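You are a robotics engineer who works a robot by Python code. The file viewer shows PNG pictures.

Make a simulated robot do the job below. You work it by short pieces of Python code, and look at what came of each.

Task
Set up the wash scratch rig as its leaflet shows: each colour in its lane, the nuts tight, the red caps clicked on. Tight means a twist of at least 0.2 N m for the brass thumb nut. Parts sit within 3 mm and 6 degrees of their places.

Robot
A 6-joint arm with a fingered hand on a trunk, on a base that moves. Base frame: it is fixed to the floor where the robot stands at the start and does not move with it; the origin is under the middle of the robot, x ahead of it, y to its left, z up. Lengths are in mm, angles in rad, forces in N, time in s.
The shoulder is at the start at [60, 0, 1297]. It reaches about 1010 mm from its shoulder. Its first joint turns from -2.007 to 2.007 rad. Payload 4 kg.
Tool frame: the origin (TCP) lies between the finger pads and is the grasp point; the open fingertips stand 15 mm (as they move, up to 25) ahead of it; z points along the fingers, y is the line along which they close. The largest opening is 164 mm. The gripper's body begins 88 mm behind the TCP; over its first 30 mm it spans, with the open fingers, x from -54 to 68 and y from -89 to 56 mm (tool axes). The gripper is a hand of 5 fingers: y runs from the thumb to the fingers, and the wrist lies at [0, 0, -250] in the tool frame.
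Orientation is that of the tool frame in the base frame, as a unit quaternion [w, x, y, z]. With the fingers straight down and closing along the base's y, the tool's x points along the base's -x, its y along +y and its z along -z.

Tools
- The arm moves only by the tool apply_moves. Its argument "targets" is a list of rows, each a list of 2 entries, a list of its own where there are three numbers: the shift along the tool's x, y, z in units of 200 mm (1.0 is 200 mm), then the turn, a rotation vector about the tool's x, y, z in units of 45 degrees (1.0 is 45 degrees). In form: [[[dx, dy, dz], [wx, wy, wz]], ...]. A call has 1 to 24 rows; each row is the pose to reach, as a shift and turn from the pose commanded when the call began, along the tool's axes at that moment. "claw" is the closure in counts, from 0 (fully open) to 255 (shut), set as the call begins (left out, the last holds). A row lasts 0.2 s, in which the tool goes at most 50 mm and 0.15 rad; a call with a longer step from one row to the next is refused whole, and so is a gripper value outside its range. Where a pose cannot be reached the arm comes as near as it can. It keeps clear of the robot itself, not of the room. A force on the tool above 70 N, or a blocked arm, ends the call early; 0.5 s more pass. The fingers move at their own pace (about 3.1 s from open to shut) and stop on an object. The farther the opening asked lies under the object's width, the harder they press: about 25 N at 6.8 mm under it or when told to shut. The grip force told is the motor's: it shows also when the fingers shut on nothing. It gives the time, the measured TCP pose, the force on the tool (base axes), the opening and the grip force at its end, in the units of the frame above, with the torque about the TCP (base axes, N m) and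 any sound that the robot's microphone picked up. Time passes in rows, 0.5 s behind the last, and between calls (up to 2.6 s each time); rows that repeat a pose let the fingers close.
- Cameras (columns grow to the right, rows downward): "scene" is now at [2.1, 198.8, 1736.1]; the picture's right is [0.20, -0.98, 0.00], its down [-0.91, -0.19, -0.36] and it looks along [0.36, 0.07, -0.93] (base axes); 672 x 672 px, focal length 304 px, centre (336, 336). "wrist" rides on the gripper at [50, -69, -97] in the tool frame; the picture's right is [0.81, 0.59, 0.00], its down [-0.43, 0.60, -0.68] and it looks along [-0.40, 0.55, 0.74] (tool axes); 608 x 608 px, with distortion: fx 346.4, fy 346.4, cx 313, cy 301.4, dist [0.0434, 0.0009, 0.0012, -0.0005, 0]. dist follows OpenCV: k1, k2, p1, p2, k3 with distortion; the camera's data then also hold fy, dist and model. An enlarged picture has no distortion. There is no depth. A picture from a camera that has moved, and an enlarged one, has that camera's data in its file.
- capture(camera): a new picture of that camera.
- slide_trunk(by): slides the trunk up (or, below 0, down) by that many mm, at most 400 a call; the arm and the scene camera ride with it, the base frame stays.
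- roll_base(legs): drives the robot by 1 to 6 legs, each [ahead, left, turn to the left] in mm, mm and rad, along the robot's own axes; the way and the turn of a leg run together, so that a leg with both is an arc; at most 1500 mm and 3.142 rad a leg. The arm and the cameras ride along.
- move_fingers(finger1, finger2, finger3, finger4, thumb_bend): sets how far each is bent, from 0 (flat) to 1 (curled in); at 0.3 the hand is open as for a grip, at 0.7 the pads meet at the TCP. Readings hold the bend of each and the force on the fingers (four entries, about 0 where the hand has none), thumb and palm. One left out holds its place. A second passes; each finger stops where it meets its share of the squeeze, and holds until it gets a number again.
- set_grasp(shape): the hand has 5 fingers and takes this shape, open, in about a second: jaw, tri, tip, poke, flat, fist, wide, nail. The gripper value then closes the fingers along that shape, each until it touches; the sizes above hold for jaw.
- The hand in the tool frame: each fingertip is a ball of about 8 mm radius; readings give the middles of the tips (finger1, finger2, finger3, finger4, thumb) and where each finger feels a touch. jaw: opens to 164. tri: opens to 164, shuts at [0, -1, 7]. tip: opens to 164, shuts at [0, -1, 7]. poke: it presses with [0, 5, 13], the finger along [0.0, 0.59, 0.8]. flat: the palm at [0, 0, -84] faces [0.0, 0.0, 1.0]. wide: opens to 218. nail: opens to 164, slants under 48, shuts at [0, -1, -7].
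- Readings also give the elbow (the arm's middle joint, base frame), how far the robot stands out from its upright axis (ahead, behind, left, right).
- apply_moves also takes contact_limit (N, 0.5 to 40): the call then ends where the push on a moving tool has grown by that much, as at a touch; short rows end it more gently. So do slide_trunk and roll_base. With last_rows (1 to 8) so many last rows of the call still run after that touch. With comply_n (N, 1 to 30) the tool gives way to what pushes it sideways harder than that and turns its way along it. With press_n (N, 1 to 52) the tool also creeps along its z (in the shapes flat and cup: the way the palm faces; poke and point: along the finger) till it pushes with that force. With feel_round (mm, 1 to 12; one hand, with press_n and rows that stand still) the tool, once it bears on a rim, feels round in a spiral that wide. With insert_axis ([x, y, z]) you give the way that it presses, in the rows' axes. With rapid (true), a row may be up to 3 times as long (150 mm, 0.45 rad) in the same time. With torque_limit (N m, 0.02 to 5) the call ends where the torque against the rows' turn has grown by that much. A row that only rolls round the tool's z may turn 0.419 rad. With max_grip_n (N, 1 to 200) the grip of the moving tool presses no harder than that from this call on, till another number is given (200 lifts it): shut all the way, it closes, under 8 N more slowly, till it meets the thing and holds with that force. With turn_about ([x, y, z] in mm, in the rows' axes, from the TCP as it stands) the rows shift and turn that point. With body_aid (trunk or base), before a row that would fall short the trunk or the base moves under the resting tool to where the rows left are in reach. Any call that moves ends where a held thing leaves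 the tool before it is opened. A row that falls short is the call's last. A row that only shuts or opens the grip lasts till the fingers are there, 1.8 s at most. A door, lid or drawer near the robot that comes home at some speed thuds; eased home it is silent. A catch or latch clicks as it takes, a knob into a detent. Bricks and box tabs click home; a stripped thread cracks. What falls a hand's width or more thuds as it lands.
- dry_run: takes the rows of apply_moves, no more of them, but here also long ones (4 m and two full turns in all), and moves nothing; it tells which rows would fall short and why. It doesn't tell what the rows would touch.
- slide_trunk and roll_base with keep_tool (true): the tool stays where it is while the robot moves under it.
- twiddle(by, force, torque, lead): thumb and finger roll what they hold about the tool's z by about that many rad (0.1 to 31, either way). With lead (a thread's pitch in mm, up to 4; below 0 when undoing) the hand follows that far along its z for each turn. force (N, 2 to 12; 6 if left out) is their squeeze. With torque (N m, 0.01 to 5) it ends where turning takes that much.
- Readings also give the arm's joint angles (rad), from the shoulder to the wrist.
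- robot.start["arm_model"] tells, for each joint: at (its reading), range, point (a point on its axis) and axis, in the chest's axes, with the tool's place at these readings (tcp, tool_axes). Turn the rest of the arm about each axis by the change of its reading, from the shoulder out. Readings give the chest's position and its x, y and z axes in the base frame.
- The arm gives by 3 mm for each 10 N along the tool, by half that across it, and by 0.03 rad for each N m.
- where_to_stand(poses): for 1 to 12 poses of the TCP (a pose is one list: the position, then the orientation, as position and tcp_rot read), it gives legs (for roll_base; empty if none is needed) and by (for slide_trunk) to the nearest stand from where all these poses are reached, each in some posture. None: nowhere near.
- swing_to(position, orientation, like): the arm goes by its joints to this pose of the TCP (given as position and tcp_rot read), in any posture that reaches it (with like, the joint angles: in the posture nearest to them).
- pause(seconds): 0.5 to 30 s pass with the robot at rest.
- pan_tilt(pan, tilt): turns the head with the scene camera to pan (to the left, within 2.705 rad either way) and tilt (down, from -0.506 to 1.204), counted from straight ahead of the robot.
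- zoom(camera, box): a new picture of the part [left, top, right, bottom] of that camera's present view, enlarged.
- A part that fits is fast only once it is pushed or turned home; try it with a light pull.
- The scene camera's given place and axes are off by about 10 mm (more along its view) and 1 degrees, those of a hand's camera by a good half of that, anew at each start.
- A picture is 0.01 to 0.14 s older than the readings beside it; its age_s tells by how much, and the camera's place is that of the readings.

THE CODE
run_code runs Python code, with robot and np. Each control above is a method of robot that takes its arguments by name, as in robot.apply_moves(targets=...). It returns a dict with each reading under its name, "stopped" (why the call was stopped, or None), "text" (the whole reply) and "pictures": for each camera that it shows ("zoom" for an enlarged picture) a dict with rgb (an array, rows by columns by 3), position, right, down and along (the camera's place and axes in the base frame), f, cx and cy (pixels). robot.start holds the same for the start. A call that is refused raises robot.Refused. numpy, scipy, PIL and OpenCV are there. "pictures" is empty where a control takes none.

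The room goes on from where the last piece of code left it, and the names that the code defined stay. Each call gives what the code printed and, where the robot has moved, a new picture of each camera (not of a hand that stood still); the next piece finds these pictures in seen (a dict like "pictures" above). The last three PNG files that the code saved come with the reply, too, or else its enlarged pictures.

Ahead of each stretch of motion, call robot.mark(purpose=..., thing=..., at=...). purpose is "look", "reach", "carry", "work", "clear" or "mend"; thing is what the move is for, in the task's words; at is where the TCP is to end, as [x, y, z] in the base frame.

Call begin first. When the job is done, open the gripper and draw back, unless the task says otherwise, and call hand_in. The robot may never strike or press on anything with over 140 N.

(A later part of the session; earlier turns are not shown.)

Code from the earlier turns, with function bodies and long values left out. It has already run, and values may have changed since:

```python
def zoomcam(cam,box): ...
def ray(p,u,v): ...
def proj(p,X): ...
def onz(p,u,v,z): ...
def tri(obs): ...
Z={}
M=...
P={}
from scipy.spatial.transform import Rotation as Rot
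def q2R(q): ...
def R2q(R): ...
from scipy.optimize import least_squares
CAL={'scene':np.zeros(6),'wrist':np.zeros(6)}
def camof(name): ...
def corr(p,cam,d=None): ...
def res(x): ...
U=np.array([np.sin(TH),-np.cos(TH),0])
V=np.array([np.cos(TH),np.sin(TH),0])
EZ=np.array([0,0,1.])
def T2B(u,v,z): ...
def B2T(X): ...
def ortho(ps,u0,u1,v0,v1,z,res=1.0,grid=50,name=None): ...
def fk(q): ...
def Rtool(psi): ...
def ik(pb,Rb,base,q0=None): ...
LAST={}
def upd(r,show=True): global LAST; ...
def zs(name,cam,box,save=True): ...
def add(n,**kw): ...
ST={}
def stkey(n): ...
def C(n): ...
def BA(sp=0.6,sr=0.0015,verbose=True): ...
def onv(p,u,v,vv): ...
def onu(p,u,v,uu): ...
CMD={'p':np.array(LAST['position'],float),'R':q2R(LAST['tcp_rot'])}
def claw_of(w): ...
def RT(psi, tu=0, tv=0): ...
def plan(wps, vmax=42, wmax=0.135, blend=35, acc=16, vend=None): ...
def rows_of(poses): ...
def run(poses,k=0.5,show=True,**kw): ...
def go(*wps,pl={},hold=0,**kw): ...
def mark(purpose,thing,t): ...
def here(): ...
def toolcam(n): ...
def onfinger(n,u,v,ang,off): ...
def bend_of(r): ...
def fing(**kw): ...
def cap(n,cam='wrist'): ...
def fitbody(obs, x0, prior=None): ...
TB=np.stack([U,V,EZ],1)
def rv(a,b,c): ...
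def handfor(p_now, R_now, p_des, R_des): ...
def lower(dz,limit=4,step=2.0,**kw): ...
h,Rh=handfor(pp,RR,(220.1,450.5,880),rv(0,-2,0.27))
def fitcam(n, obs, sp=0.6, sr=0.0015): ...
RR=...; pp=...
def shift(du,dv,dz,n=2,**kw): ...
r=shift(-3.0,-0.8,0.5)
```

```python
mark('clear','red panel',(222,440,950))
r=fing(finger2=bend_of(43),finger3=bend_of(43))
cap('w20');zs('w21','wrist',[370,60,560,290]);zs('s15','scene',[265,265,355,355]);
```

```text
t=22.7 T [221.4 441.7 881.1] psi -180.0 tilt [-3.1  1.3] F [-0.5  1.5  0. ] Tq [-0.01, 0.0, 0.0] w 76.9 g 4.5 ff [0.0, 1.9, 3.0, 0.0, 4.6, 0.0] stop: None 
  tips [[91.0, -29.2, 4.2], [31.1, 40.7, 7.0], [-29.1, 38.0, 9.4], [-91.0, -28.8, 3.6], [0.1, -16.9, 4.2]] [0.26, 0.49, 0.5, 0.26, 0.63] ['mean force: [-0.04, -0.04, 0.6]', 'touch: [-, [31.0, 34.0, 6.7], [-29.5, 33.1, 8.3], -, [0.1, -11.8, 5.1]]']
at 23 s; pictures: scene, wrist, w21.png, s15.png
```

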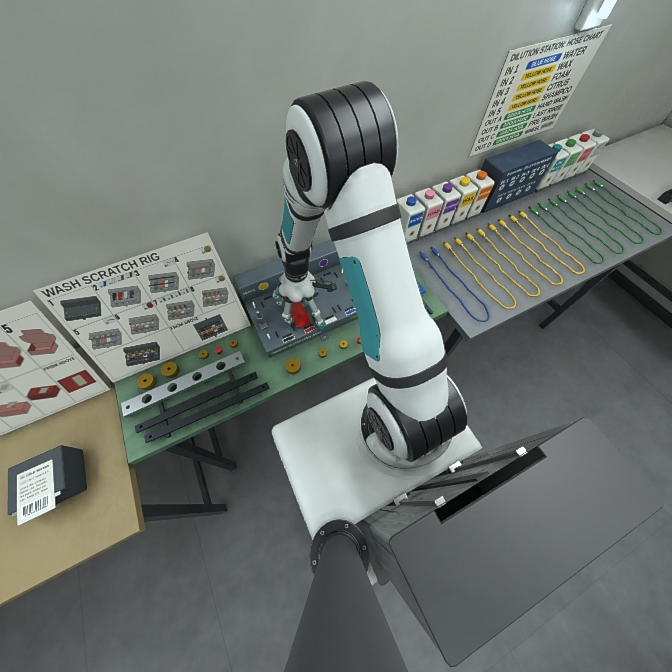

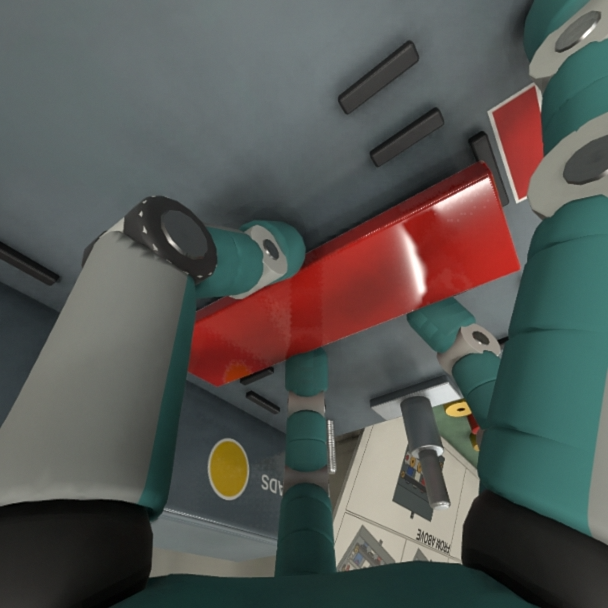

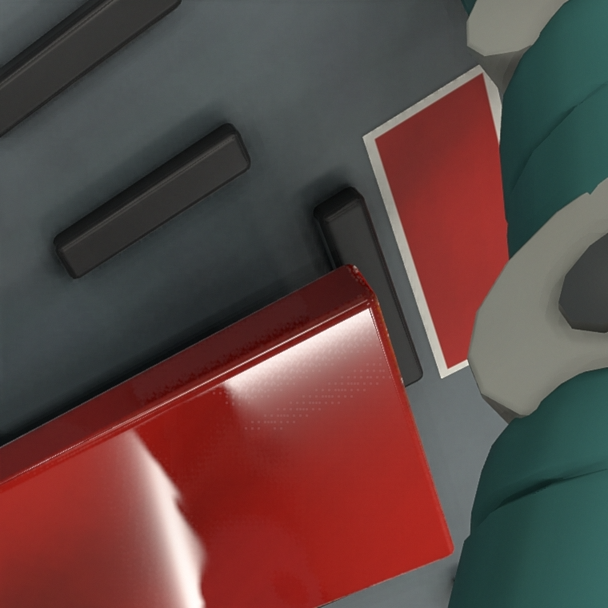

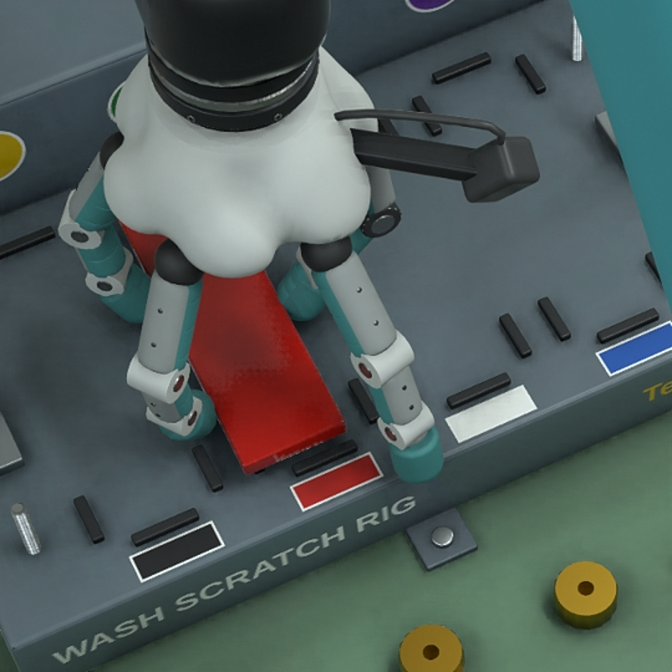

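```python
zs('w22','wrist',[150,290,330,470])
fitcam('w20',[('w21','lr4',363,136),('w21','lr3',442,378),('w21','lr1',480,65),('w20','postL',441,505)])
fitcam('s15',[('s15','lr1',383,474),('s15','lr2',300,510),('s15','lr3',290,488),('s15','lk2',140,581),('s15','lk4',213,521),('s15','nut1',585,588),('s15','nut2',430,652),('s15','studFL',17,509)])
u_,v_=[(a-Z['w20'][c])*Z['w22']['f']/Z['w20']['f']+Z['w22'][c] for a,c in((216,'cx'),(386,'cy'))];print(u_,v_)
pp,RR=fitbody([('w21',376,297,(22,-74.8,0)),('s15',346,426,(22,-74.8,0)),('w21',456,553,(-22,-74.8,0)),('s15',245,466,(-22,-74.8,0)),('w20',216,386,(-22,74.8,0)),('w21',355,262,(22,-74.8,-6))],[220,445,885,0,0,0])
print(pp,np.degrees(Rot.from_matrix(RR).as_rotvec()))
print(B2T(tri([(C('w21'),376,297),(C('s15'),346,426)])[0]),B2T(tri([(C('w21'),456,553),(C('s15'),245,466)])[0]),here())
```

```text
cam [-1.   1.  -1.4] [0.07, -0.15, 0.14] [-1.7  3.4 -6.6  1.8  6.6 -4.  -1.2 -0.8]
  cam [0.1 0.1 0. ] [-0.02, 0.02, 0.01] [-0.   2.2  1.9  0.5 -0.9 -2.4 -0.6  0.4 -0.8 -0.1 -0.1 -0.2 -0.1 -0.2  0.6 -0.1]
219.40473441108543 327.6336027713627
  res [-0.4 -3.4 -0.9 -3.  -0.4 -0.4 -1.3  0.6  0.4 -0.   1.1  3.1]
[211.5 449.4 879.5] [-1.9 -2.3 -1.3]
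[231.3 373.7 882. ] [188.2 375.1 881.4] [219.2 443.  884.7]
at 23 s; pictures: w22.png
```

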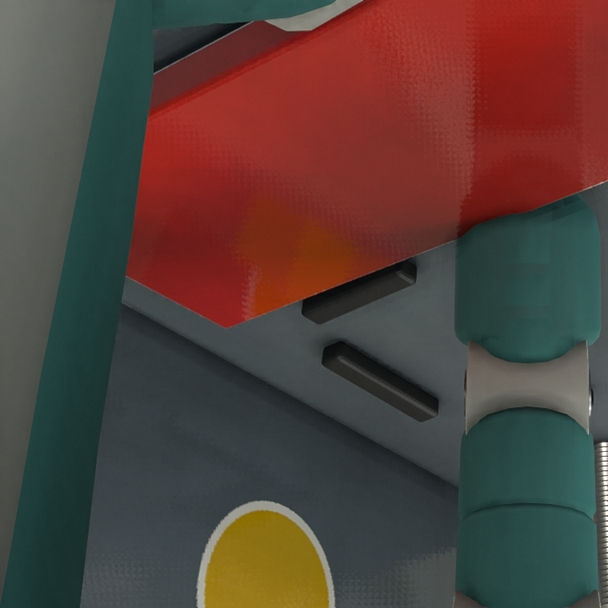

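```python
mark('mend','red panel',(229,443,882))
CMD['p']=np.array(LAST['position'],float);CMD['R']=q2R(LAST['tcp_rot'])
h,Rh=handfor(pp,RR,(220.1,450.3,pp[2]),rv(0,0,1.6)@RR);print(h)
r=go((*h,Rh),pl=dict(vmax=5),k=0)
cap('w20');zs('w21','wrist',[370,60,560,290]);zs('w22','wrist',[150,290,330,470]);zs('s15','scene',[265,265,355,355]);print(r['fingertips'])
```

```text
[230.2 442.8 881.1]
t=23.5 T [230.5 443.9 882.4] psi -178.0 tilt [-3.5  1.2] F [-0.1  0.4  0. ] Tq [0.02, -0.01, -0.01] w 76.8 g 4.6 ff [0.0, 1.8, 2.9, 0.0, 4.7, 0.0] stop: None 
  | ['touch: [-, [32.1, 33.4, 7.4], [-28.5, 32.6, 7.5], -, [-0.2, -12.4, 5.5]]', "joints allow a turn about the tool's z of: [4.712, -1.222]"]
[[91.0, -29.2, 4.2], [31.1, 40.7, 7.0], [-29.1, 38.0, 9.4], [-91.0, -28.8, 3.6], [0.3, -18.2, 4.1]]
at 24 s; pictures: scene, wrist, w21.png, w22.png, s15.png
```

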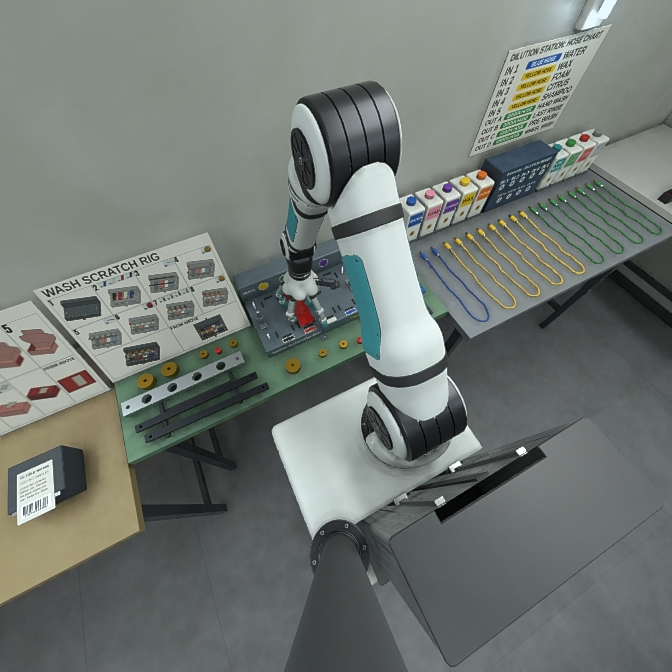

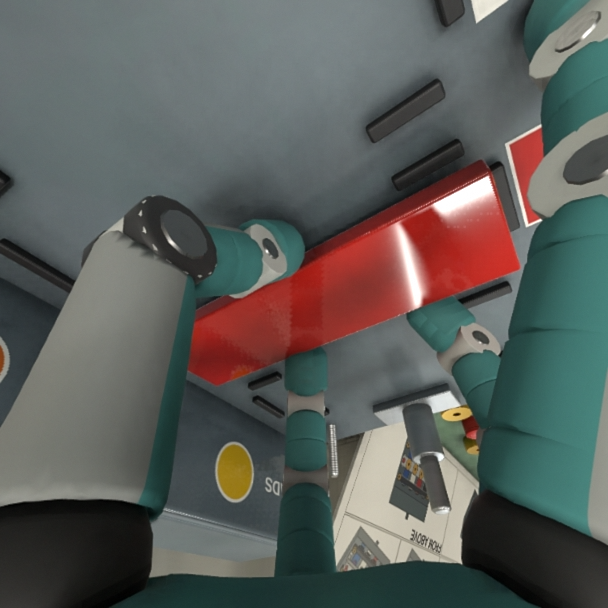

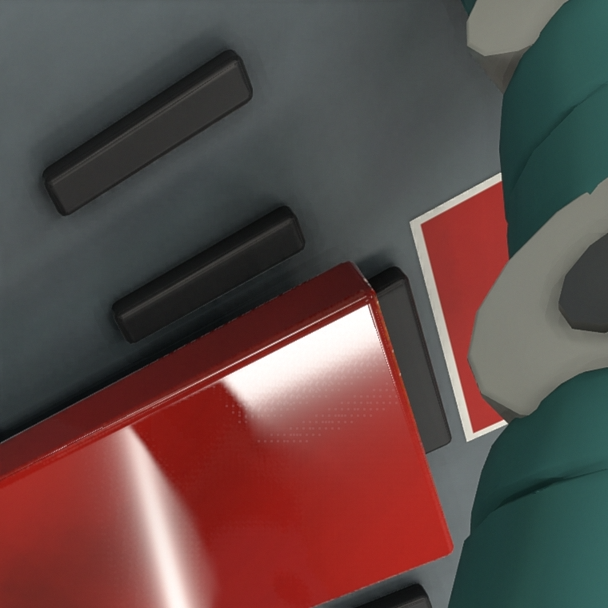

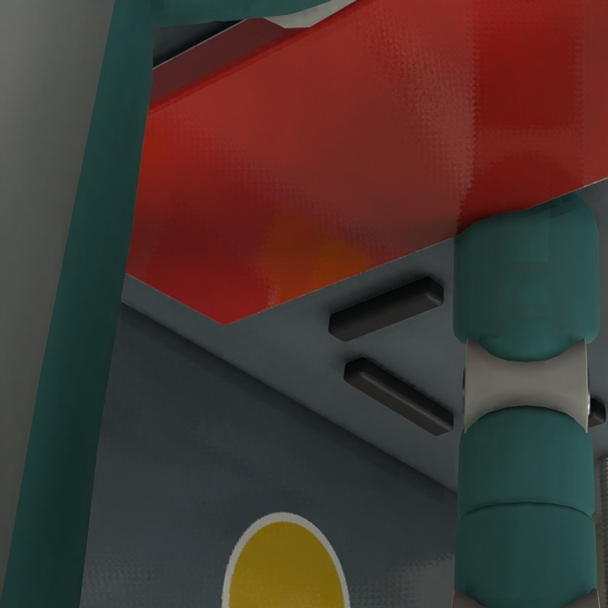

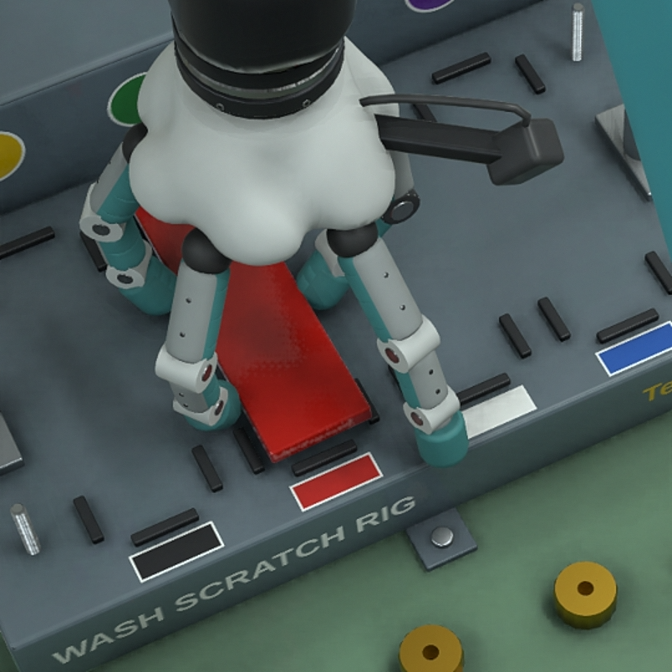

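```python
fitcam('w20',[('w21','lr4',411,221),('w21','lr3',467,442),('w20','postL',440,509)])
pp,RR=fitbody([('w21',376,296,(22,-74.8,0)),('s15',371,408,(22,-74.8,0)),('w21',456,553,(-22,-74.8,0)),('s15',271,452,(-22,-74.8,0)),('w22',225,326,(-22,74.8,0)),('w21',352,260,(22,-74.8,-6))],[220,445,885,0,0,0])
print(pp,np.degrees(Rot.from_matrix(RR).as_rotvec()))
print(B2T(tri([(C('w21'),376,296),(C('s15'),371,408)])[0]),B2T(tri([(C('w21'),456,553),(C('s15'),271,452)])[0]),here())
print('ridge',B2T(onz(C('w21'),305,240,869)),B2T(onz(C('w21'),131,340,869)),B2T(onz(C('w21'),404,277,869)),B2T(onz(C('w21'),452,441,869)))
```

```text
cam [ 0.6  0.4 -0. ] [-0.01, -0.01, 0.03] [ 1.9  0.2 -2.1 -0.2  0.7  0.4]
  res [-2.5 -2.7  0.1 -1.1  1.  -0.9  1.4  2.  -0.7 -0.1  2.1  4. ]
[220.7 451.  879.3] [-2.  -2.4  1.2]
[243.9 376.5 882.7] [200.2 376.3 881.3] [230.2 442.8 881.1]
ridge [245.2 379.1 869. ] [244.7 400.1 869. ] [234.5 370.7 869. ] [207.5 370.4 869. ]
at 24 s; pictures: none, as the robot has not moved
```

```python
mark('clear','red panel',(230,440,950))
r=fing(finger2=bend_of(55),finger3=bend_of(55),thumb_bend=bend_of(27))
cap('w20');zs('w21','wrist',[370,60,560,290]);zs('w22','wrist',[150,290,330,470]);zs('s15','scene',[265,265,355,355]);
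```

```text
t=24.5 T [230.3 444.  882.6] psi -178.0 tilt [-3.5  1.3] F [0.2 0.3 0.8] Tq [0.0, 0.0, -0.03] w 75.9 g 0.1 ff [0.0, 0.1, 0.1, 0.0, 0.1, 0.0] stop: None 
  tips [[91.0, -29.2, 4.2], [32.8, 45.7, 6.8], [-32.9, 46.2, 6.9], [-91.0, -28.8, 3.6], [-0.4, -27.7, 6.3]] [0.26, 0.47, 0.46, 0.26, 0.6] ['mean force: [0.23, -0.25, -0.21]']
at 25 s; pictures: scene, wrist, w21.png, w22.png, s15.png
```

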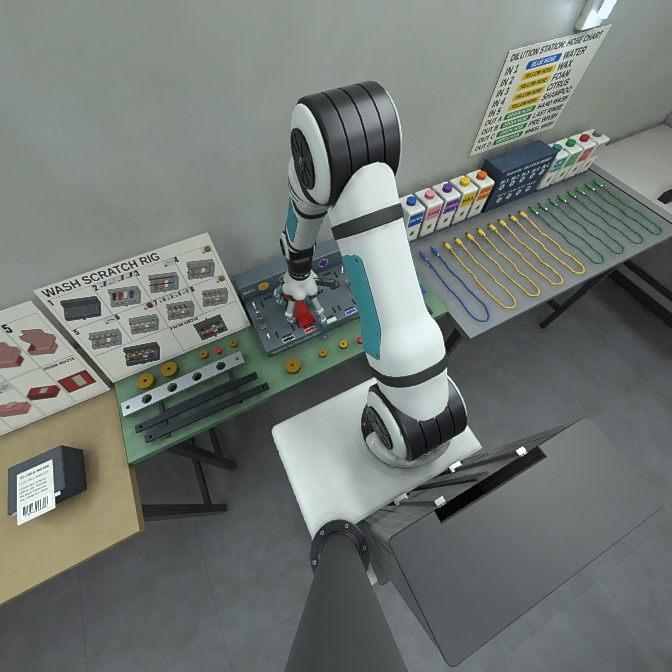

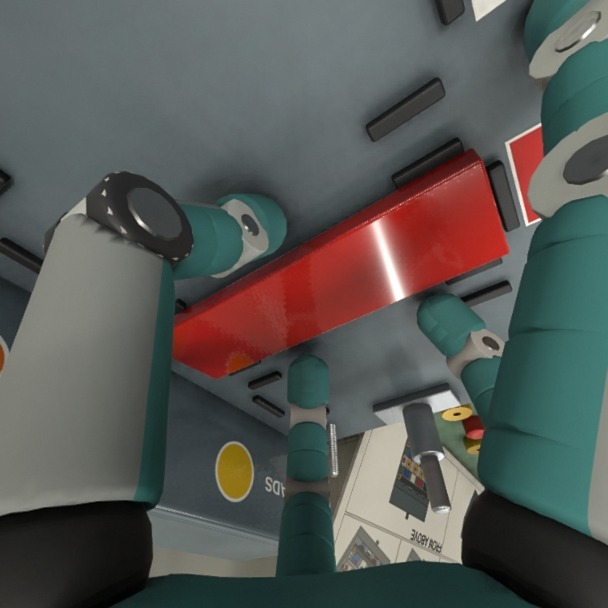

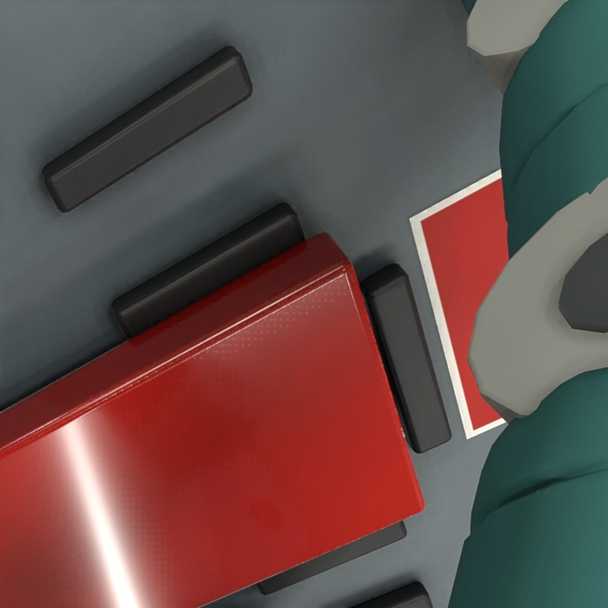

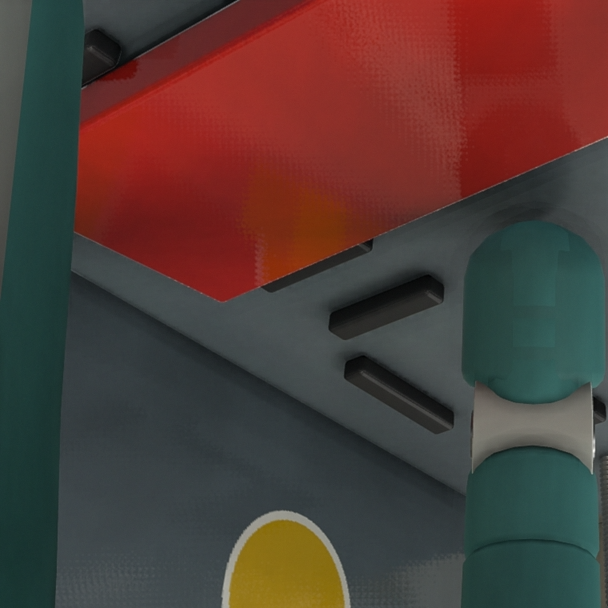

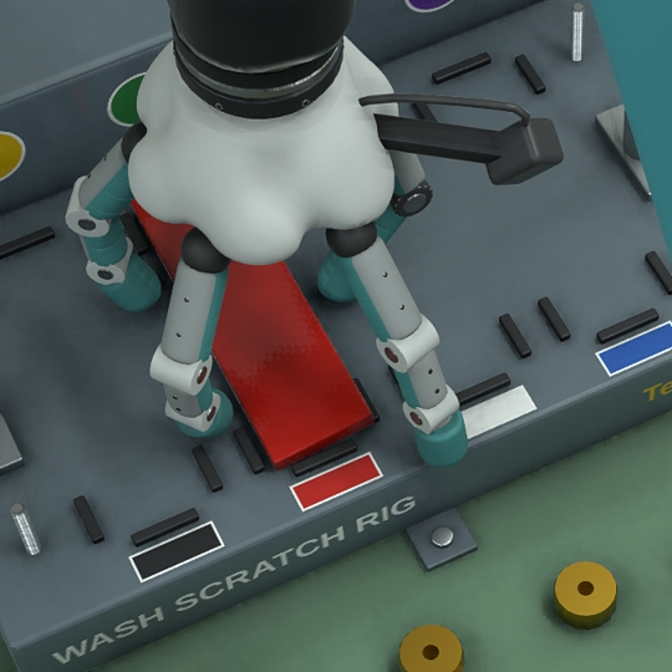

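```python
fitcam('w20',[('w21','lr4',411,218),('w21','lr3',467,439),('w20','postL',440,508.5)])
pp,RR=fitbody([('w21',352,267,(22,-74.8,0)),('s15',372,415,(22,-74.8,0)),('w21',426,511,(-22,-74.8,0)),('s15',273,461,(-22,-74.8,0)),('w22',222,302,(-22,74.8,0)),('s15',131,202,(-22,74.8,0))],[220,445,885,0,0,0])
print(pp,np.degrees(Rot.from_matrix(RR).as_rotvec()))
print(B2T(tri([(C('w21'),352,267),(C('s15'),372,415)])[0]),B2T(tri([(C('w21'),426,511),(C('s15'),273,461)])[0]),B2T(tri([(C('w22'),222,302),(C('s15'),131,202)])[0]))
zs('w23','wrist',[440,125,530,215]);zs('w24','wrist',[160,285,260,385]);
```

```text
cam [ 0.6  0.3 -0.1] [-0.01, -0.01, 0.02] [ 1.8 -0.1 -2.   0.2  0.8  0.3]
  res [-0.3 -0.  -0.5 -0.9  0.7  0.2  1.1  2.4 -0.2 -0.8 -1.9 -2.5]
[221.  451.5 874.5] [-0.2 -5.7  0.8]
[243.9 376.8 876.7] [200.4 376.9 873.1] [198.5 524.7 872.3]
at 25 s; pictures: w23.png, w24.png
```

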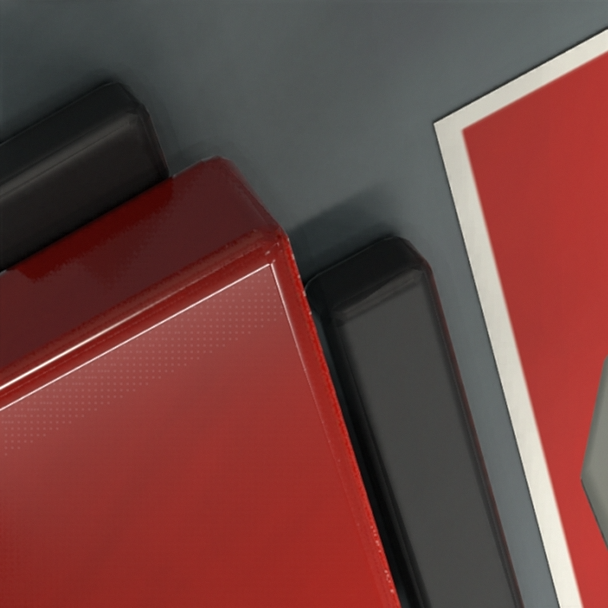

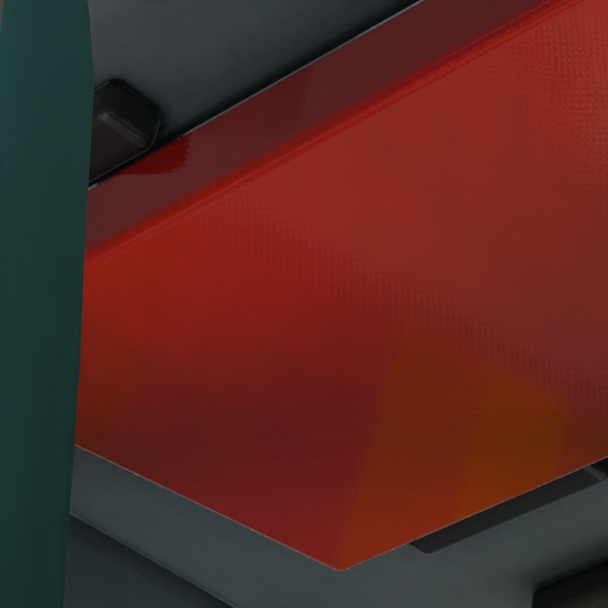

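```python
mark('mend','red panel',(230,443,882))
r=fing(thumb_bend=bend_of(17.5))
zs('w23','wrist',[440,125,530,215])
r=fing(thumb_bend=bend_of(30))
cap('w20');zs('w21','wrist',[370,60,560,290]);zs('s15','scene',[265,265,355,355]);
```

```text
t=25.8 T [229.8 443.4 881.6] psi -178.0 tilt [-3.5  1.3] F [ 0.6 -0.1 -0.2] Tq [0.01, -0.03, 0.02] w 76.6 g 0.0 ff [0.0, 0.1, 0.0, 0.0, 0.0, 0.0] stop: None 
  tips [[91.0, -29.2, 4.2], [31.6, 45.8, 6.5], [-31.5, 43.3, 5.7], [-91.0, -28.8, 3.6], [0.3, -21.9, 5.7]] [0.26, 0.47, 0.47, 0.26, 0.62] ['mean force: [0.33, -0.47, 0.2]']
t=27.1 T [230.9 443.5 883. ] psi -178.0 tilt [-3.5  1.3] F [1.4 0.7 1.9] Tq [-0.01, -0.08, -0.03] w 76.6 g 1.3 ff [0.1, 0.0, 0.0, 0.0, 2.4, 0.0] stop: None 
  tips [[91.0, -29.2, 4.2], [31.6, 45.8, 6.5], [-31.5, 43.3, 5.7], [-91.0, -28.8, 3.6], [-0.1, -22.1, 6.8]] [0.26, 0.47, 0.47, 0.26, 0.64] ['mean force: [0.17, 0.03, 1.23]', 'touch: [-, -, -, -, [5.0, -23.1, 15.7]]']
at 27 s; pictures: scene, wrist, w23.png, w21.png, s15.png
```

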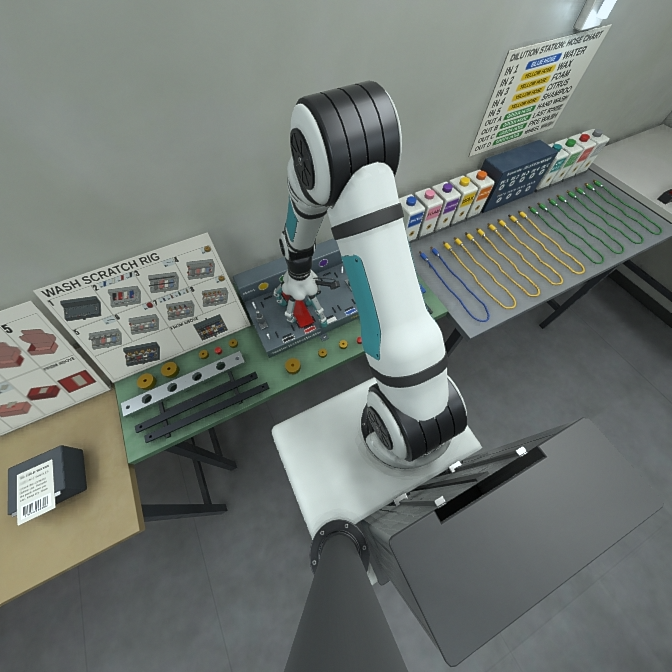

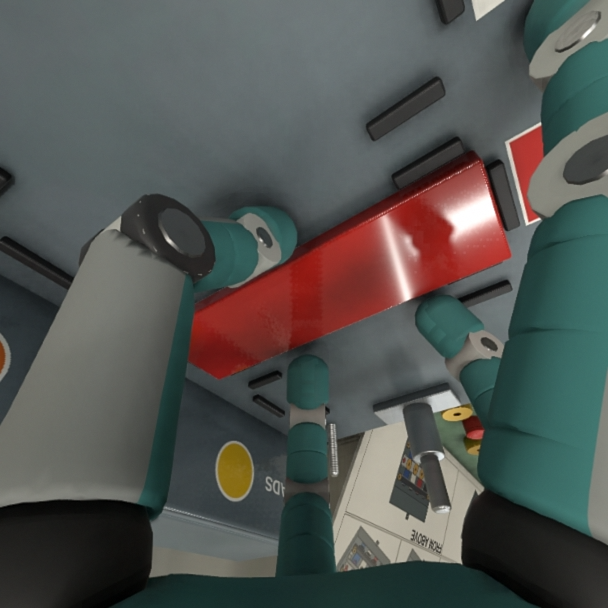

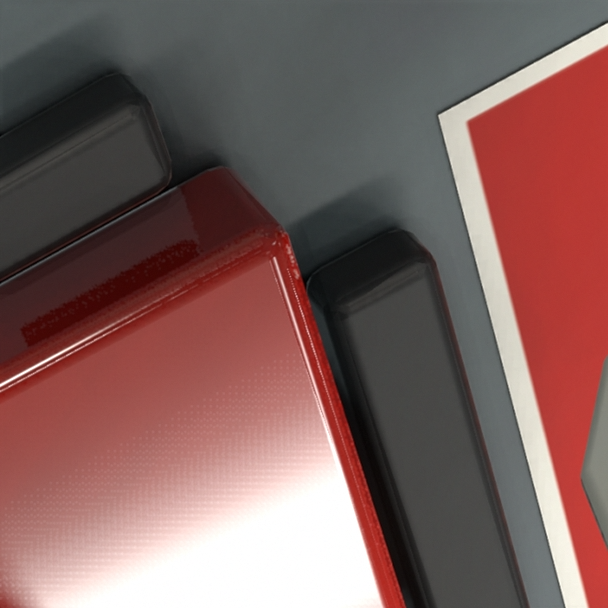

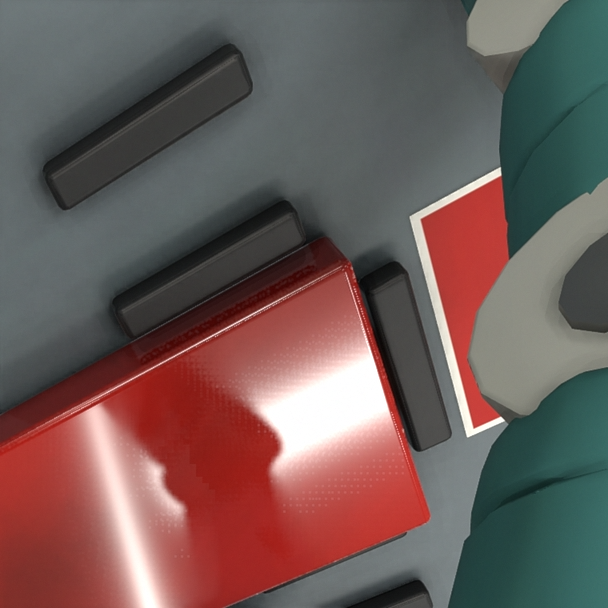

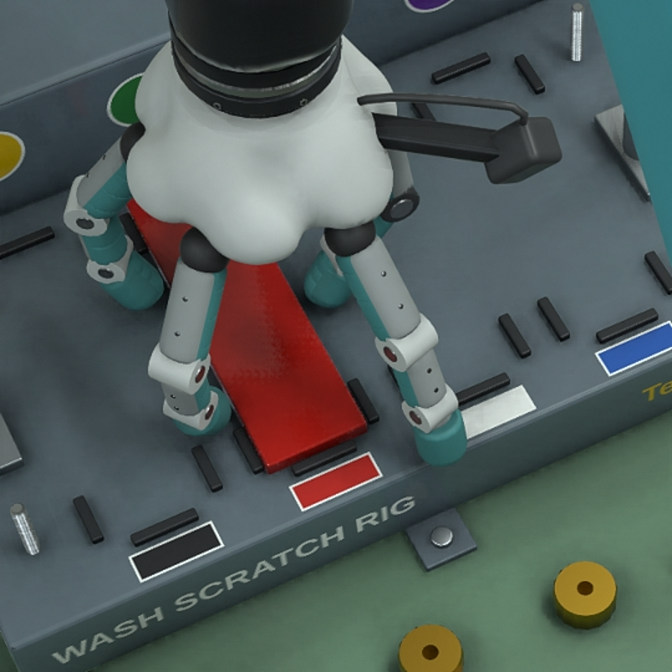

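```python
print(B2T(tri([(C('w21'),352,264),(C('s15'),367,425)])[0]),B2T(tri([(C('w21'),430,520),(C('s15'),267,466)])[0]))
for k in('blk_fr','blk_fl','blk_bl','blk_br'):print(B2T(P[k]))
CMD['p']=np.array(LAST['position'],float);CMD['R']=q2R(LAST['tcp_rot'])
mark('reach','black panel',(552.3,422,843))
h=here()
r=go((h[0]+1,h[1]-3,925,180),(300,420,965,170),(500,415,960,95),(552.3,422,920,90.35),(552.3,422,872),max_grip_n=8)
r=fing(finger2=bend_of(41),finger3=bend_of(41),thumb_bend=bend_of(33))
cap('w25');zs('s16','scene',[255,255,367,367])
print(proj(C('w25'),[P[k] for k in('blk_fr','blk_fl','blk_bl','blk_br')]))
```

```text
[241.4 374.9 873.2] [197.8 375.4 872.7]
[633.9 400.5 835.7]
[484.5 399.7 835.8]
[484.4 443.1 835.7]
[633.5 444.3 835.8]
  off by [-2.  -0.4  0.4] [-0.3 -0.2 -0.3]
t=31.9 T [550.3 421.6 872.4] psi 90.1 tilt [ 0.2 -0.3] F [ 0.6  0.2 -0.3] Tq [0.03, -0.02, 0.01] w 76.3 g 0.0 ff [0.0, 0.1, 0.0, 0.0, 0.0, 0.1] stop: None 
  | ["joints allow a turn about the tool's z of: [3.491, -2.269]"]
t=33.1 T [550.3 421.6 872.3] psi 90.1 tilt [ 0.2 -0.3] F [-0.2 -0.8  0. ] Tq [0.01, -0.03, 0.02] w 76.3 g 0.1 ff [0.0, 0.0, 0.1, 0.0, 0.0, 0.0] stop: None 
  tips [[91.0, -29.2, 4.2], [25.4, 35.1, 7.6], [-25.4, 36.0, 6.2], [-91.0, -28.8, 3.6], [0.7, -35.7, 7.0]] [0.26, 0.53, 0.52, 0.26, 0.57] ['mean force: [0.21, -0.02, 0.16]']
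[[151.7 293.5]
 [437.1  97. ]
 [477.7 198. ]
 [216.3 340.6]]
at 33 s; pictures: scene, wrist, s16.png
```

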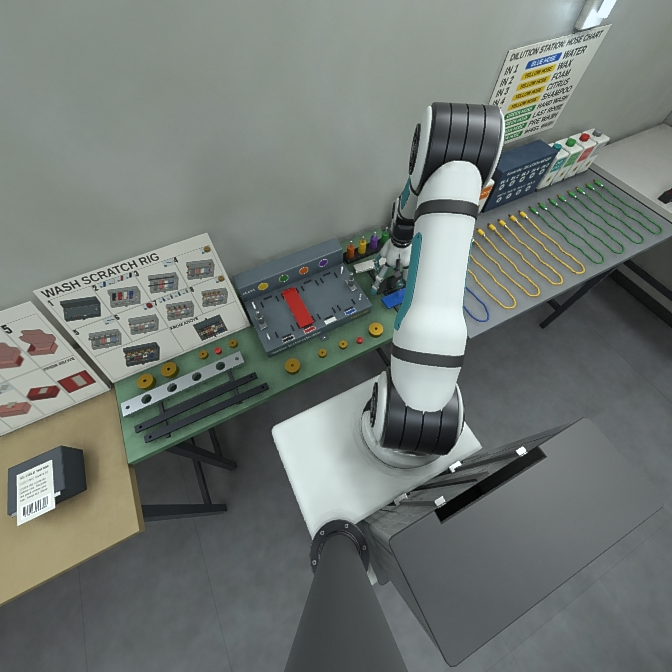

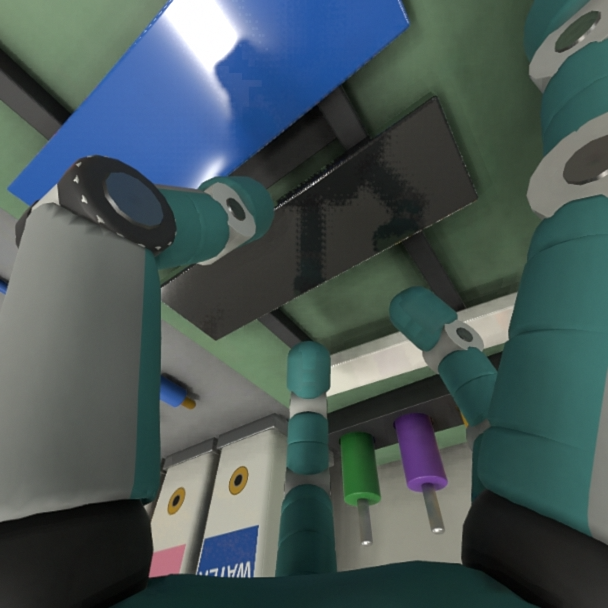

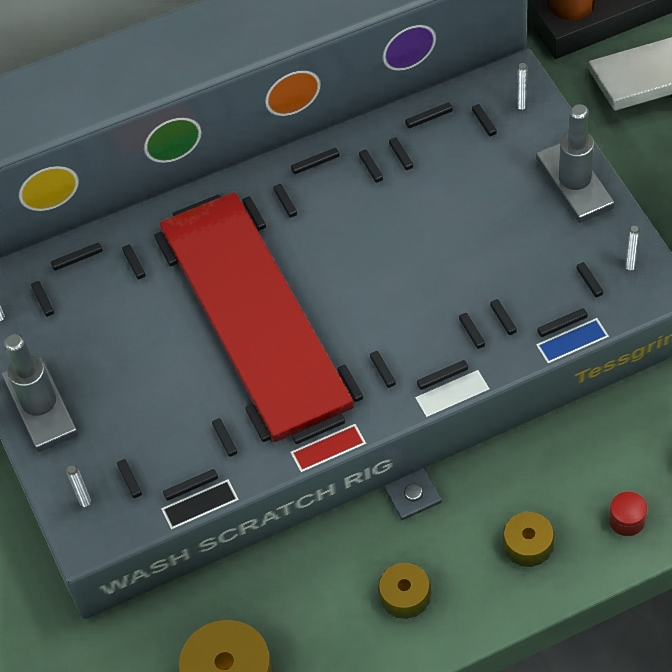

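```python
CMD['p']=np.array(LAST['position'],float);CMD['R']=q2R(LAST['tcp_rot'])
r=go((552.6,422,860,90.35),(552.6,422,843.3),pl=dict(vmax=20,vend=8,blend=8))
r=fing(finger2=bend_of(29),finger3=bend_of(29),thumb_bend=bend_of(27.5))
cap('w26');print(proj(C('w26'),[P[k] for k in('blk_fr','blk_fl','blk_bl','blk_br')]))
```

```text
off by [ 0.5 -1.3 -2. ] [0.  0.3 0.2]
t=34.0 T [553.1 420.7 841.3] psi 90.5 tilt [-0.3  0. ] F [ 0.1 -0.8  1. ] Tq [0.03, -0.02, 0.0] w 76.3 g 0.1 ff [0.0, 0.1, 0.1, 0.1, 0.0, 0.0] stop: None 
  | ["joints allow a turn about the tool's z of: [3.491, -2.269]"]
t=35.3 T [553.  420.8 841.6] psi 90.5 tilt [-0.3  0. ] F [-0.9  0.2  1.5] Tq [-0.02, -0.0, -0.03] w 75.9 g 2.2 ff [0.0, 1.0, 0.8, 0.0, 1.9, 0.1] stop: None 
  tips [[91.0, -29.2, 4.2], [21.2, 28.7, 7.5], [-20.8, 29.8, 8.5], [-91.0, -28.8, 3.6], [-0.5, -29.7, 7.3]] [0.26, 0.57, 0.56, 0.26, 0.6] ['mean force: [0.06, 0.25, -0.09]', 'touch: [-, [20.5, 22.1, 6.5], [-20.9, 22.8, 8.5], -, [-0.3, -22.8, 6.7]]']
[[129.1 337.2]
 [472.5 123.3]
 [512.3 237.2]
 [205.2 384.2]]
at 35 s; pictures: scene, wrist
```

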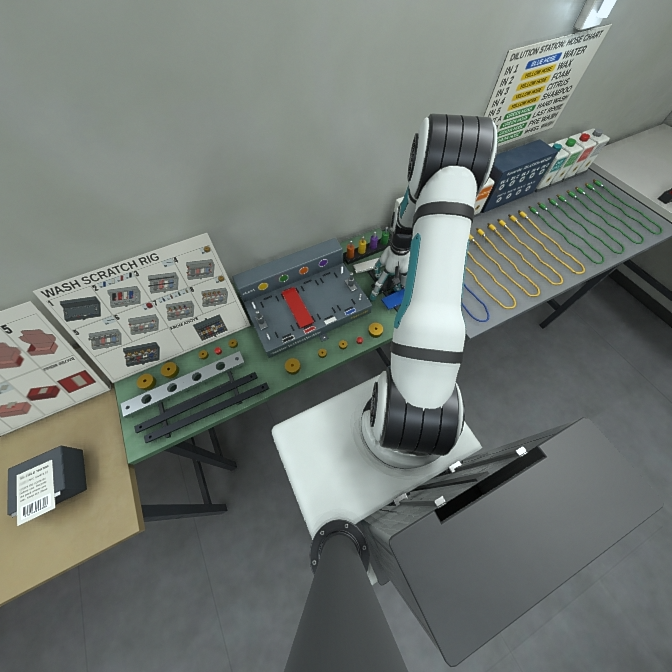

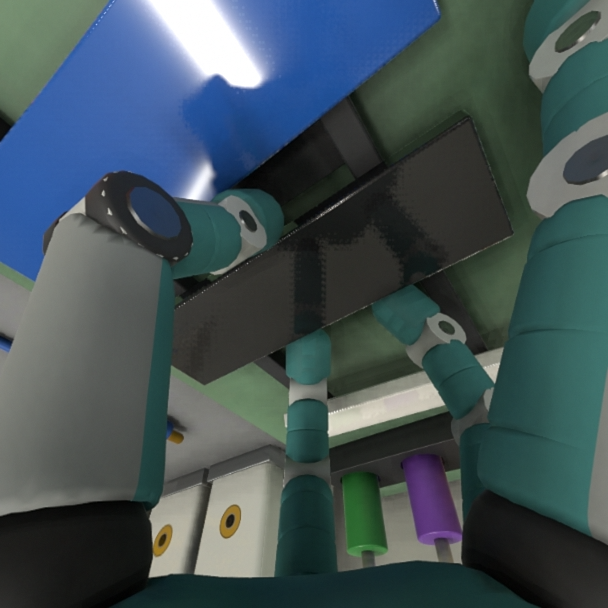

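```python
r=fing(finger2=bend_of(22),finger3=bend_of(22),thumb_bend=bend_of(24))
```

```text
t=36.2 T [553.2 421.7 842.7] psi 90.5 tilt [-0.1  0.1] F [ 0.4 -0.8  2.6] Tq [-0.04, -0.03, -0.02] w 75.9 g 5.3 ff [0.1, 2.4, 2.5, 0.0, 5.8, 0.1] stop: None 
  tips [[91.0, -29.2, 4.2], [19.6, 29.4, 7.9], [-19.6, 29.1, 8.6], [-91.0, -28.8, 3.6], [-0.4, -27.6, 8.9]] [0.26, 0.56, 0.56, 0.26, 0.62] ['mean force: [-0.34, 0.06, 1.37]', 'touch: [-, [20.2, 22.3, 7.7], [-19.5, 23.0, 8.9], -, [-0.4, -22.2, 9.0]]']
at 36 s; pictures: scene, wrist
```

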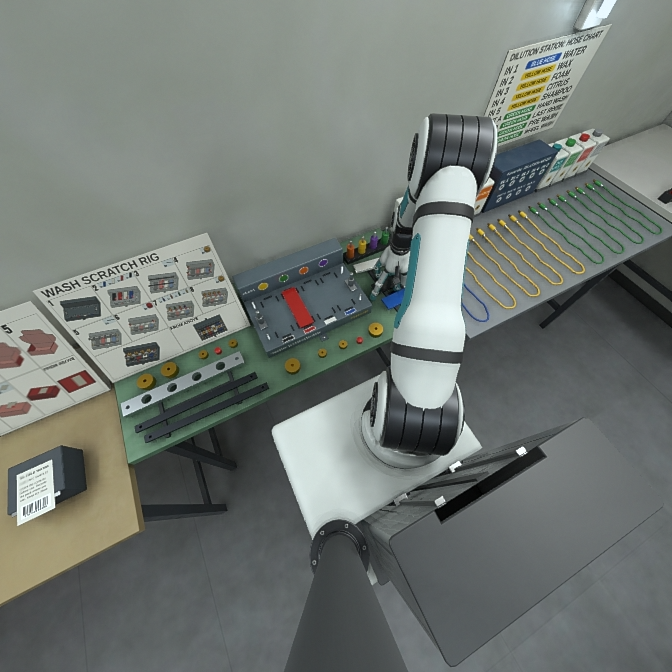

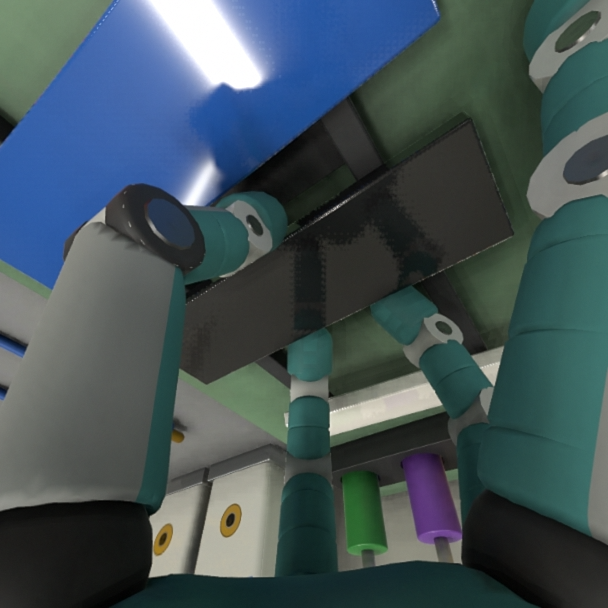

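```python
def sync():
    CMD['p']=np.array(LAST['position'],float);CMD['R']=q2R(LAST['tcp_rot'])
mark('carry','black panel',(150.4,443.5,880))
sync()
r=go((553,420,905,90.5),(490,400,975),(260,420,975,178),(151,440,955,180.3),(151,441.5,889))
cap('w27');zs('w28','wrist',[370,60,560,290]);zs('w29','wrist',[150,290,330,470]);zs('s17','scene',[245,275,335,365]);print(r['fingertips'])
```

```text
t=41.1 T [149.9 442.4 890.2] psi -179.9 tilt [-0.1  0.2] F [ 0.4  0.3 -0.3] Tq [0.0, 0.01, -0.02] w 75.9 g 4.9 ff [0.0, 2.7, 2.4, 0.1, 5.1, 0.0] stop: None 
  | ['touch: [-, [19.6, 23.4, 7.5], [-20.0, 24.0, 8.7], -, [0.3, -21.3, 8.2]]', "joints allow a turn about the tool's z of: [4.363, -1.571]"]
[[91.0, -29.2, 4.2], [19.9, 30.2, 7.4], [-20.6, 29.6, 8.8], [-91.0, -28.8, 3.6], [0.0, -27.1, 7.9]]
at 41 s; pictures: scene, wrist, w28.png, w29.png, s17.png
```

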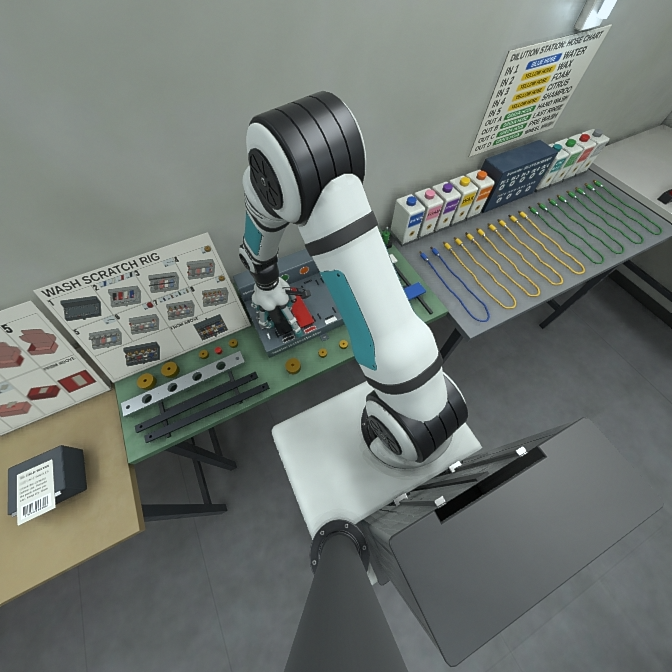

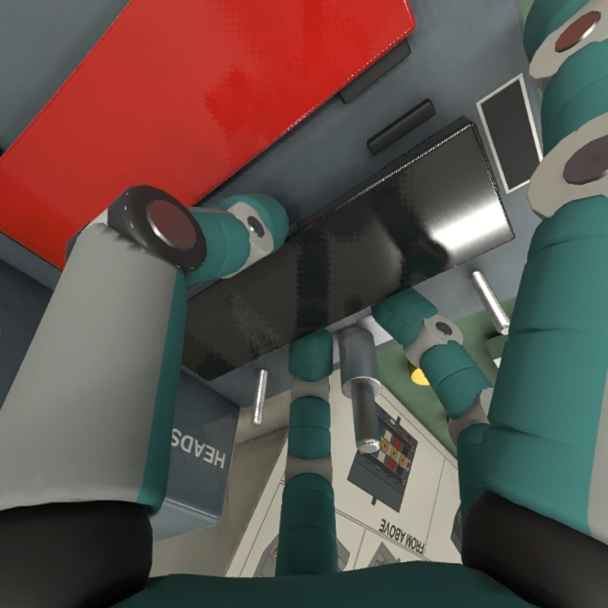

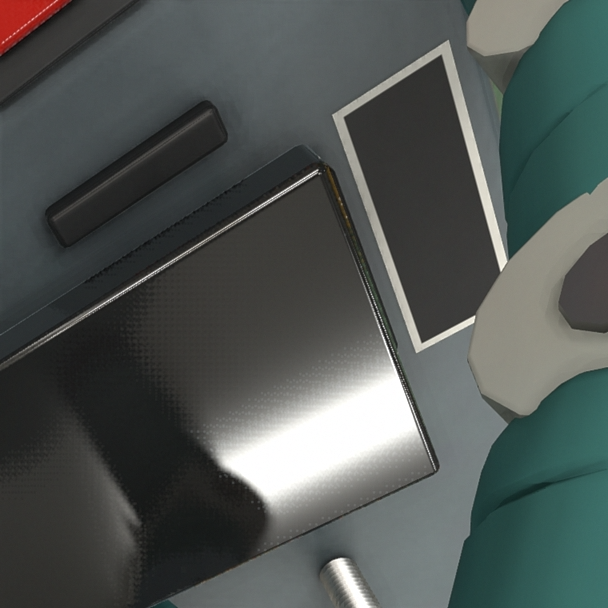

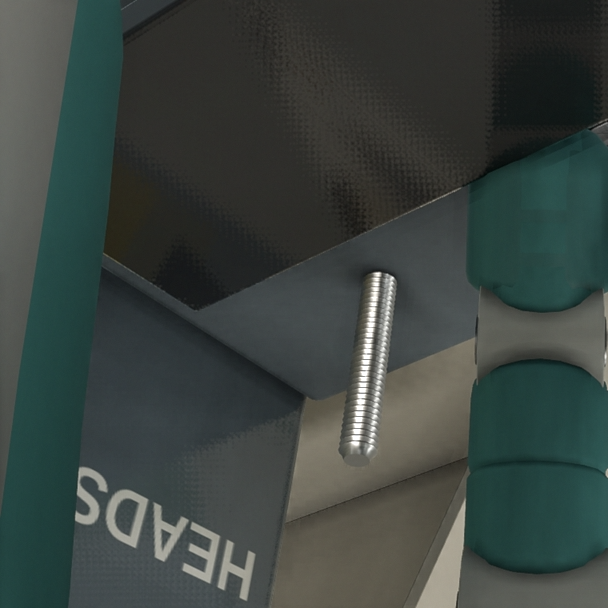

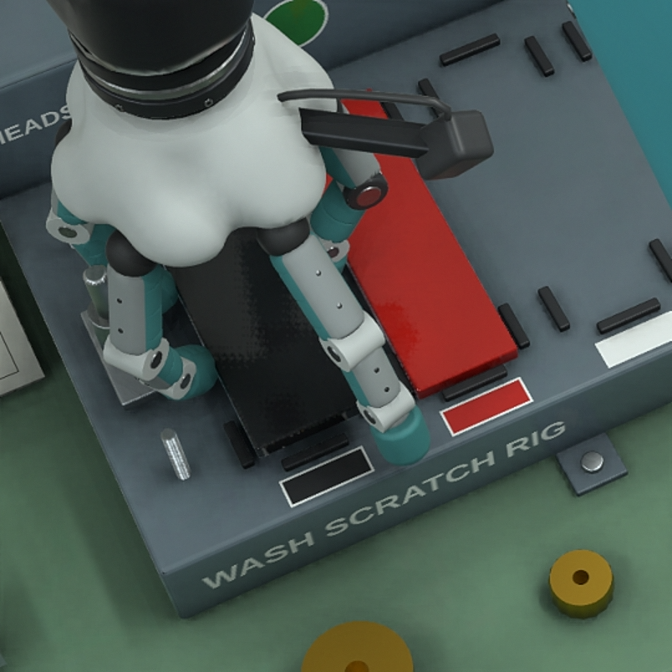

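```python
add('w28',lk1=(448,40),lk4=(332,115),lk3=(417,352));add('w29',studBL=(356,460));add('w27',postL=(369,448.5))
add('s17',lk1=(375,469),lk2=(289,506),lk3=(279,482),lk4=(364,447),lr1=(533,399),lr2=(451,435),lr3=(440,412),lr4=(522,378),studFL=(168,434),postL=(94,274),screw=(592,461),nut2=(581,577))
BA(verbose=[k for k in M if k[:3] in('stu','pos') or k[:2] in('lk','lb')])
PL=74.8
pp,RR=fitbody([('w28',331,163,(22,-PL,0)),('w28',440,469,(-22,-PL,0)),('s17',257,446,(-22,-PL,0)),('w29',197,312,(-22,PL,0)),('w28',305,143,(22,-PL,-7))],[150,445,885,0,0,0])
print(pp,np.degrees(Rot.from_matrix(RR).as_rotvec()))
print('ridge',B2T(onz(C('w28'),228,140,869)),B2T(onz(C('w28'),65,247,869)))
```

```text
cost 109.4 n 589 scene [ 1.2  5.4 -2.3] [-0.8, 0.01, 0.84] wrist [ 0.1 -1.5  1.3] [0.21, 0.75, -0.56] sd [0.7 0.9 1. ]
  st s [ 0.1 -0.  -0.4] [0.02, 0.01, -0.01]
  st s [-0.   0.1  0.1] [-0.01, -0.0, -0.01]
  st s [ 0.  -0.1  0.3] [-0.01, 0.0, -0.02]
  st s [-0.   0.   0.1] [-0.01, -0.0, 0.04]
  st s [-0.   0.1 -0.1] [0.0, -0.0, 0.01]
  st w [-0.   0.1  0.2] [0.0, -0.02, 0.04]
  st w [ 0.2 -0.6 -0.1] [0.06, -0.01, 0.04]
  st w [-0.   0.1 -0. ] [-0.02, -0.01, -0.0]
  st w [ 0.1 -0.  -0.1] [0.02, -0.01, 0.03]
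  st w [-0.4  0.7 -0.2] [-0.1, -0.0, -0.08]
  st w [ 0.1 -0.2  0.3] [0.02, 0.09, -0.07]
postR [409.4 451.6 924.5] [0.8 0.8 1.4] [1.4 0.7 0.5 0.8]
studFR [409.5 389.8 896.9] [0.7 0.6 1.4] [0.3 0.3 0.2 0.3]
studBR [409.  513.5 896.9] [0.9 0.9 1.4] [0.7 0.5 0.2 1. ]
lb1 [377.4 355.5 865.2] [0.7 0.6 1.4] [1.  1.7 0.2 2.3]
lb2 [341.8 355.5 865.3] [0.7 0.6 1.4] [0.2 0.7 0.5 1.2]
lb3 [341.8 368.2 865.4] [0.7 0.6 1.4] [1.1 1.1 0.8 1.9]
lb4 [377.8 368.5 865.2] [0.7 0.6 1.4] [0.4 1.9 0.5 1.5]
lk1 [168.5 354.5 865.4] [0.7 0.6 1.4] [1.  2.6 0.3 1.7 0.4 1.4]
lk2 [132.3 355.  865.3] [0.8 0.7 1.4] [1.1 1.1 1.2 0.6 0.7]
lk3 [132.9 367.1 865.2] [0.8 0.7 1.4] [0.9 2.8 1.2 1.3 0.5 0.6]
lk4 [168.5 367.2 865.1] [0.8 0.6 1.4] [1.4 1.9 0.7 0.3 1.4 0.8 2.1]
studFL [100.6 387.9 896.9] [0.9 0.8 1.4] [1.2 1.6 1.1 0.7 0.2]
postL [ 99.7 450.2 924.6] [1.  0.8 1.4] [0.1 0.5 1.7 0.9 1.  0.7 0.3]
studBL [ 99.9 511.8 896.9] [1.1 0.9 1.4] [0.7 0.9 0.2 0. ]
  res [-2.7  2.5  2.4 -0.6  1.2  3.3 -1.3 -0.2  1.1 -1.4]
[150.5 447.8 884.4] [-1.3 -2.3  0.9]
ridge [174.3 378.5 869. ] [174.4 399.4 869. ]
at 41 s; pictures: none, as the robot has not moved
```

```python
sync()
h,Rh=handfor(pp,RR,(151.0,450.0,877.6),rv(0,-1,0.27));print(h)
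r=go((*h,Rh),pl=dict(vmax=4),k=0)
cap('w27');zs('w28','wrist',[370,60,560,290]);zs('w29','wrist',[150,290,330,470]);zs('s17','scene',[245,275,335,365]);print(r['fingertips'])
```

```text
[150.5 444.4 883.3]
  off by [ 2.1 -0.3  0.6] [-0.3 -0.2 -0. ]
t=41.9 T [152.5 444.1 883.9] psi 179.5 tilt [-1.2  1.1] F [0.4 0.7 0.5] Tq [-0.03, -0.05, 0.02] w 75.9 g 5.9 ff [0.1, 2.8, 2.4, 0.1, 6.1, 0.0] stop: None 
  | ['touch: [-, [19.6, 23.9, 8.1], [-19.9, 23.5, 8.9], -, [0.5, -22.7, 9.2]]', "joints allow a turn about the tool's z of: [4.363, -1.571]"]
[[91.0, -29.2, 4.2], [19.9, 30.2, 7.4], [-20.6, 29.6, 8.8], [-91.0, -28.8, 3.6], [0.0, -27.1, 7.9]]
at 42 s; pictures: scene, wrist, w28.png, w29.png, s17.png
```

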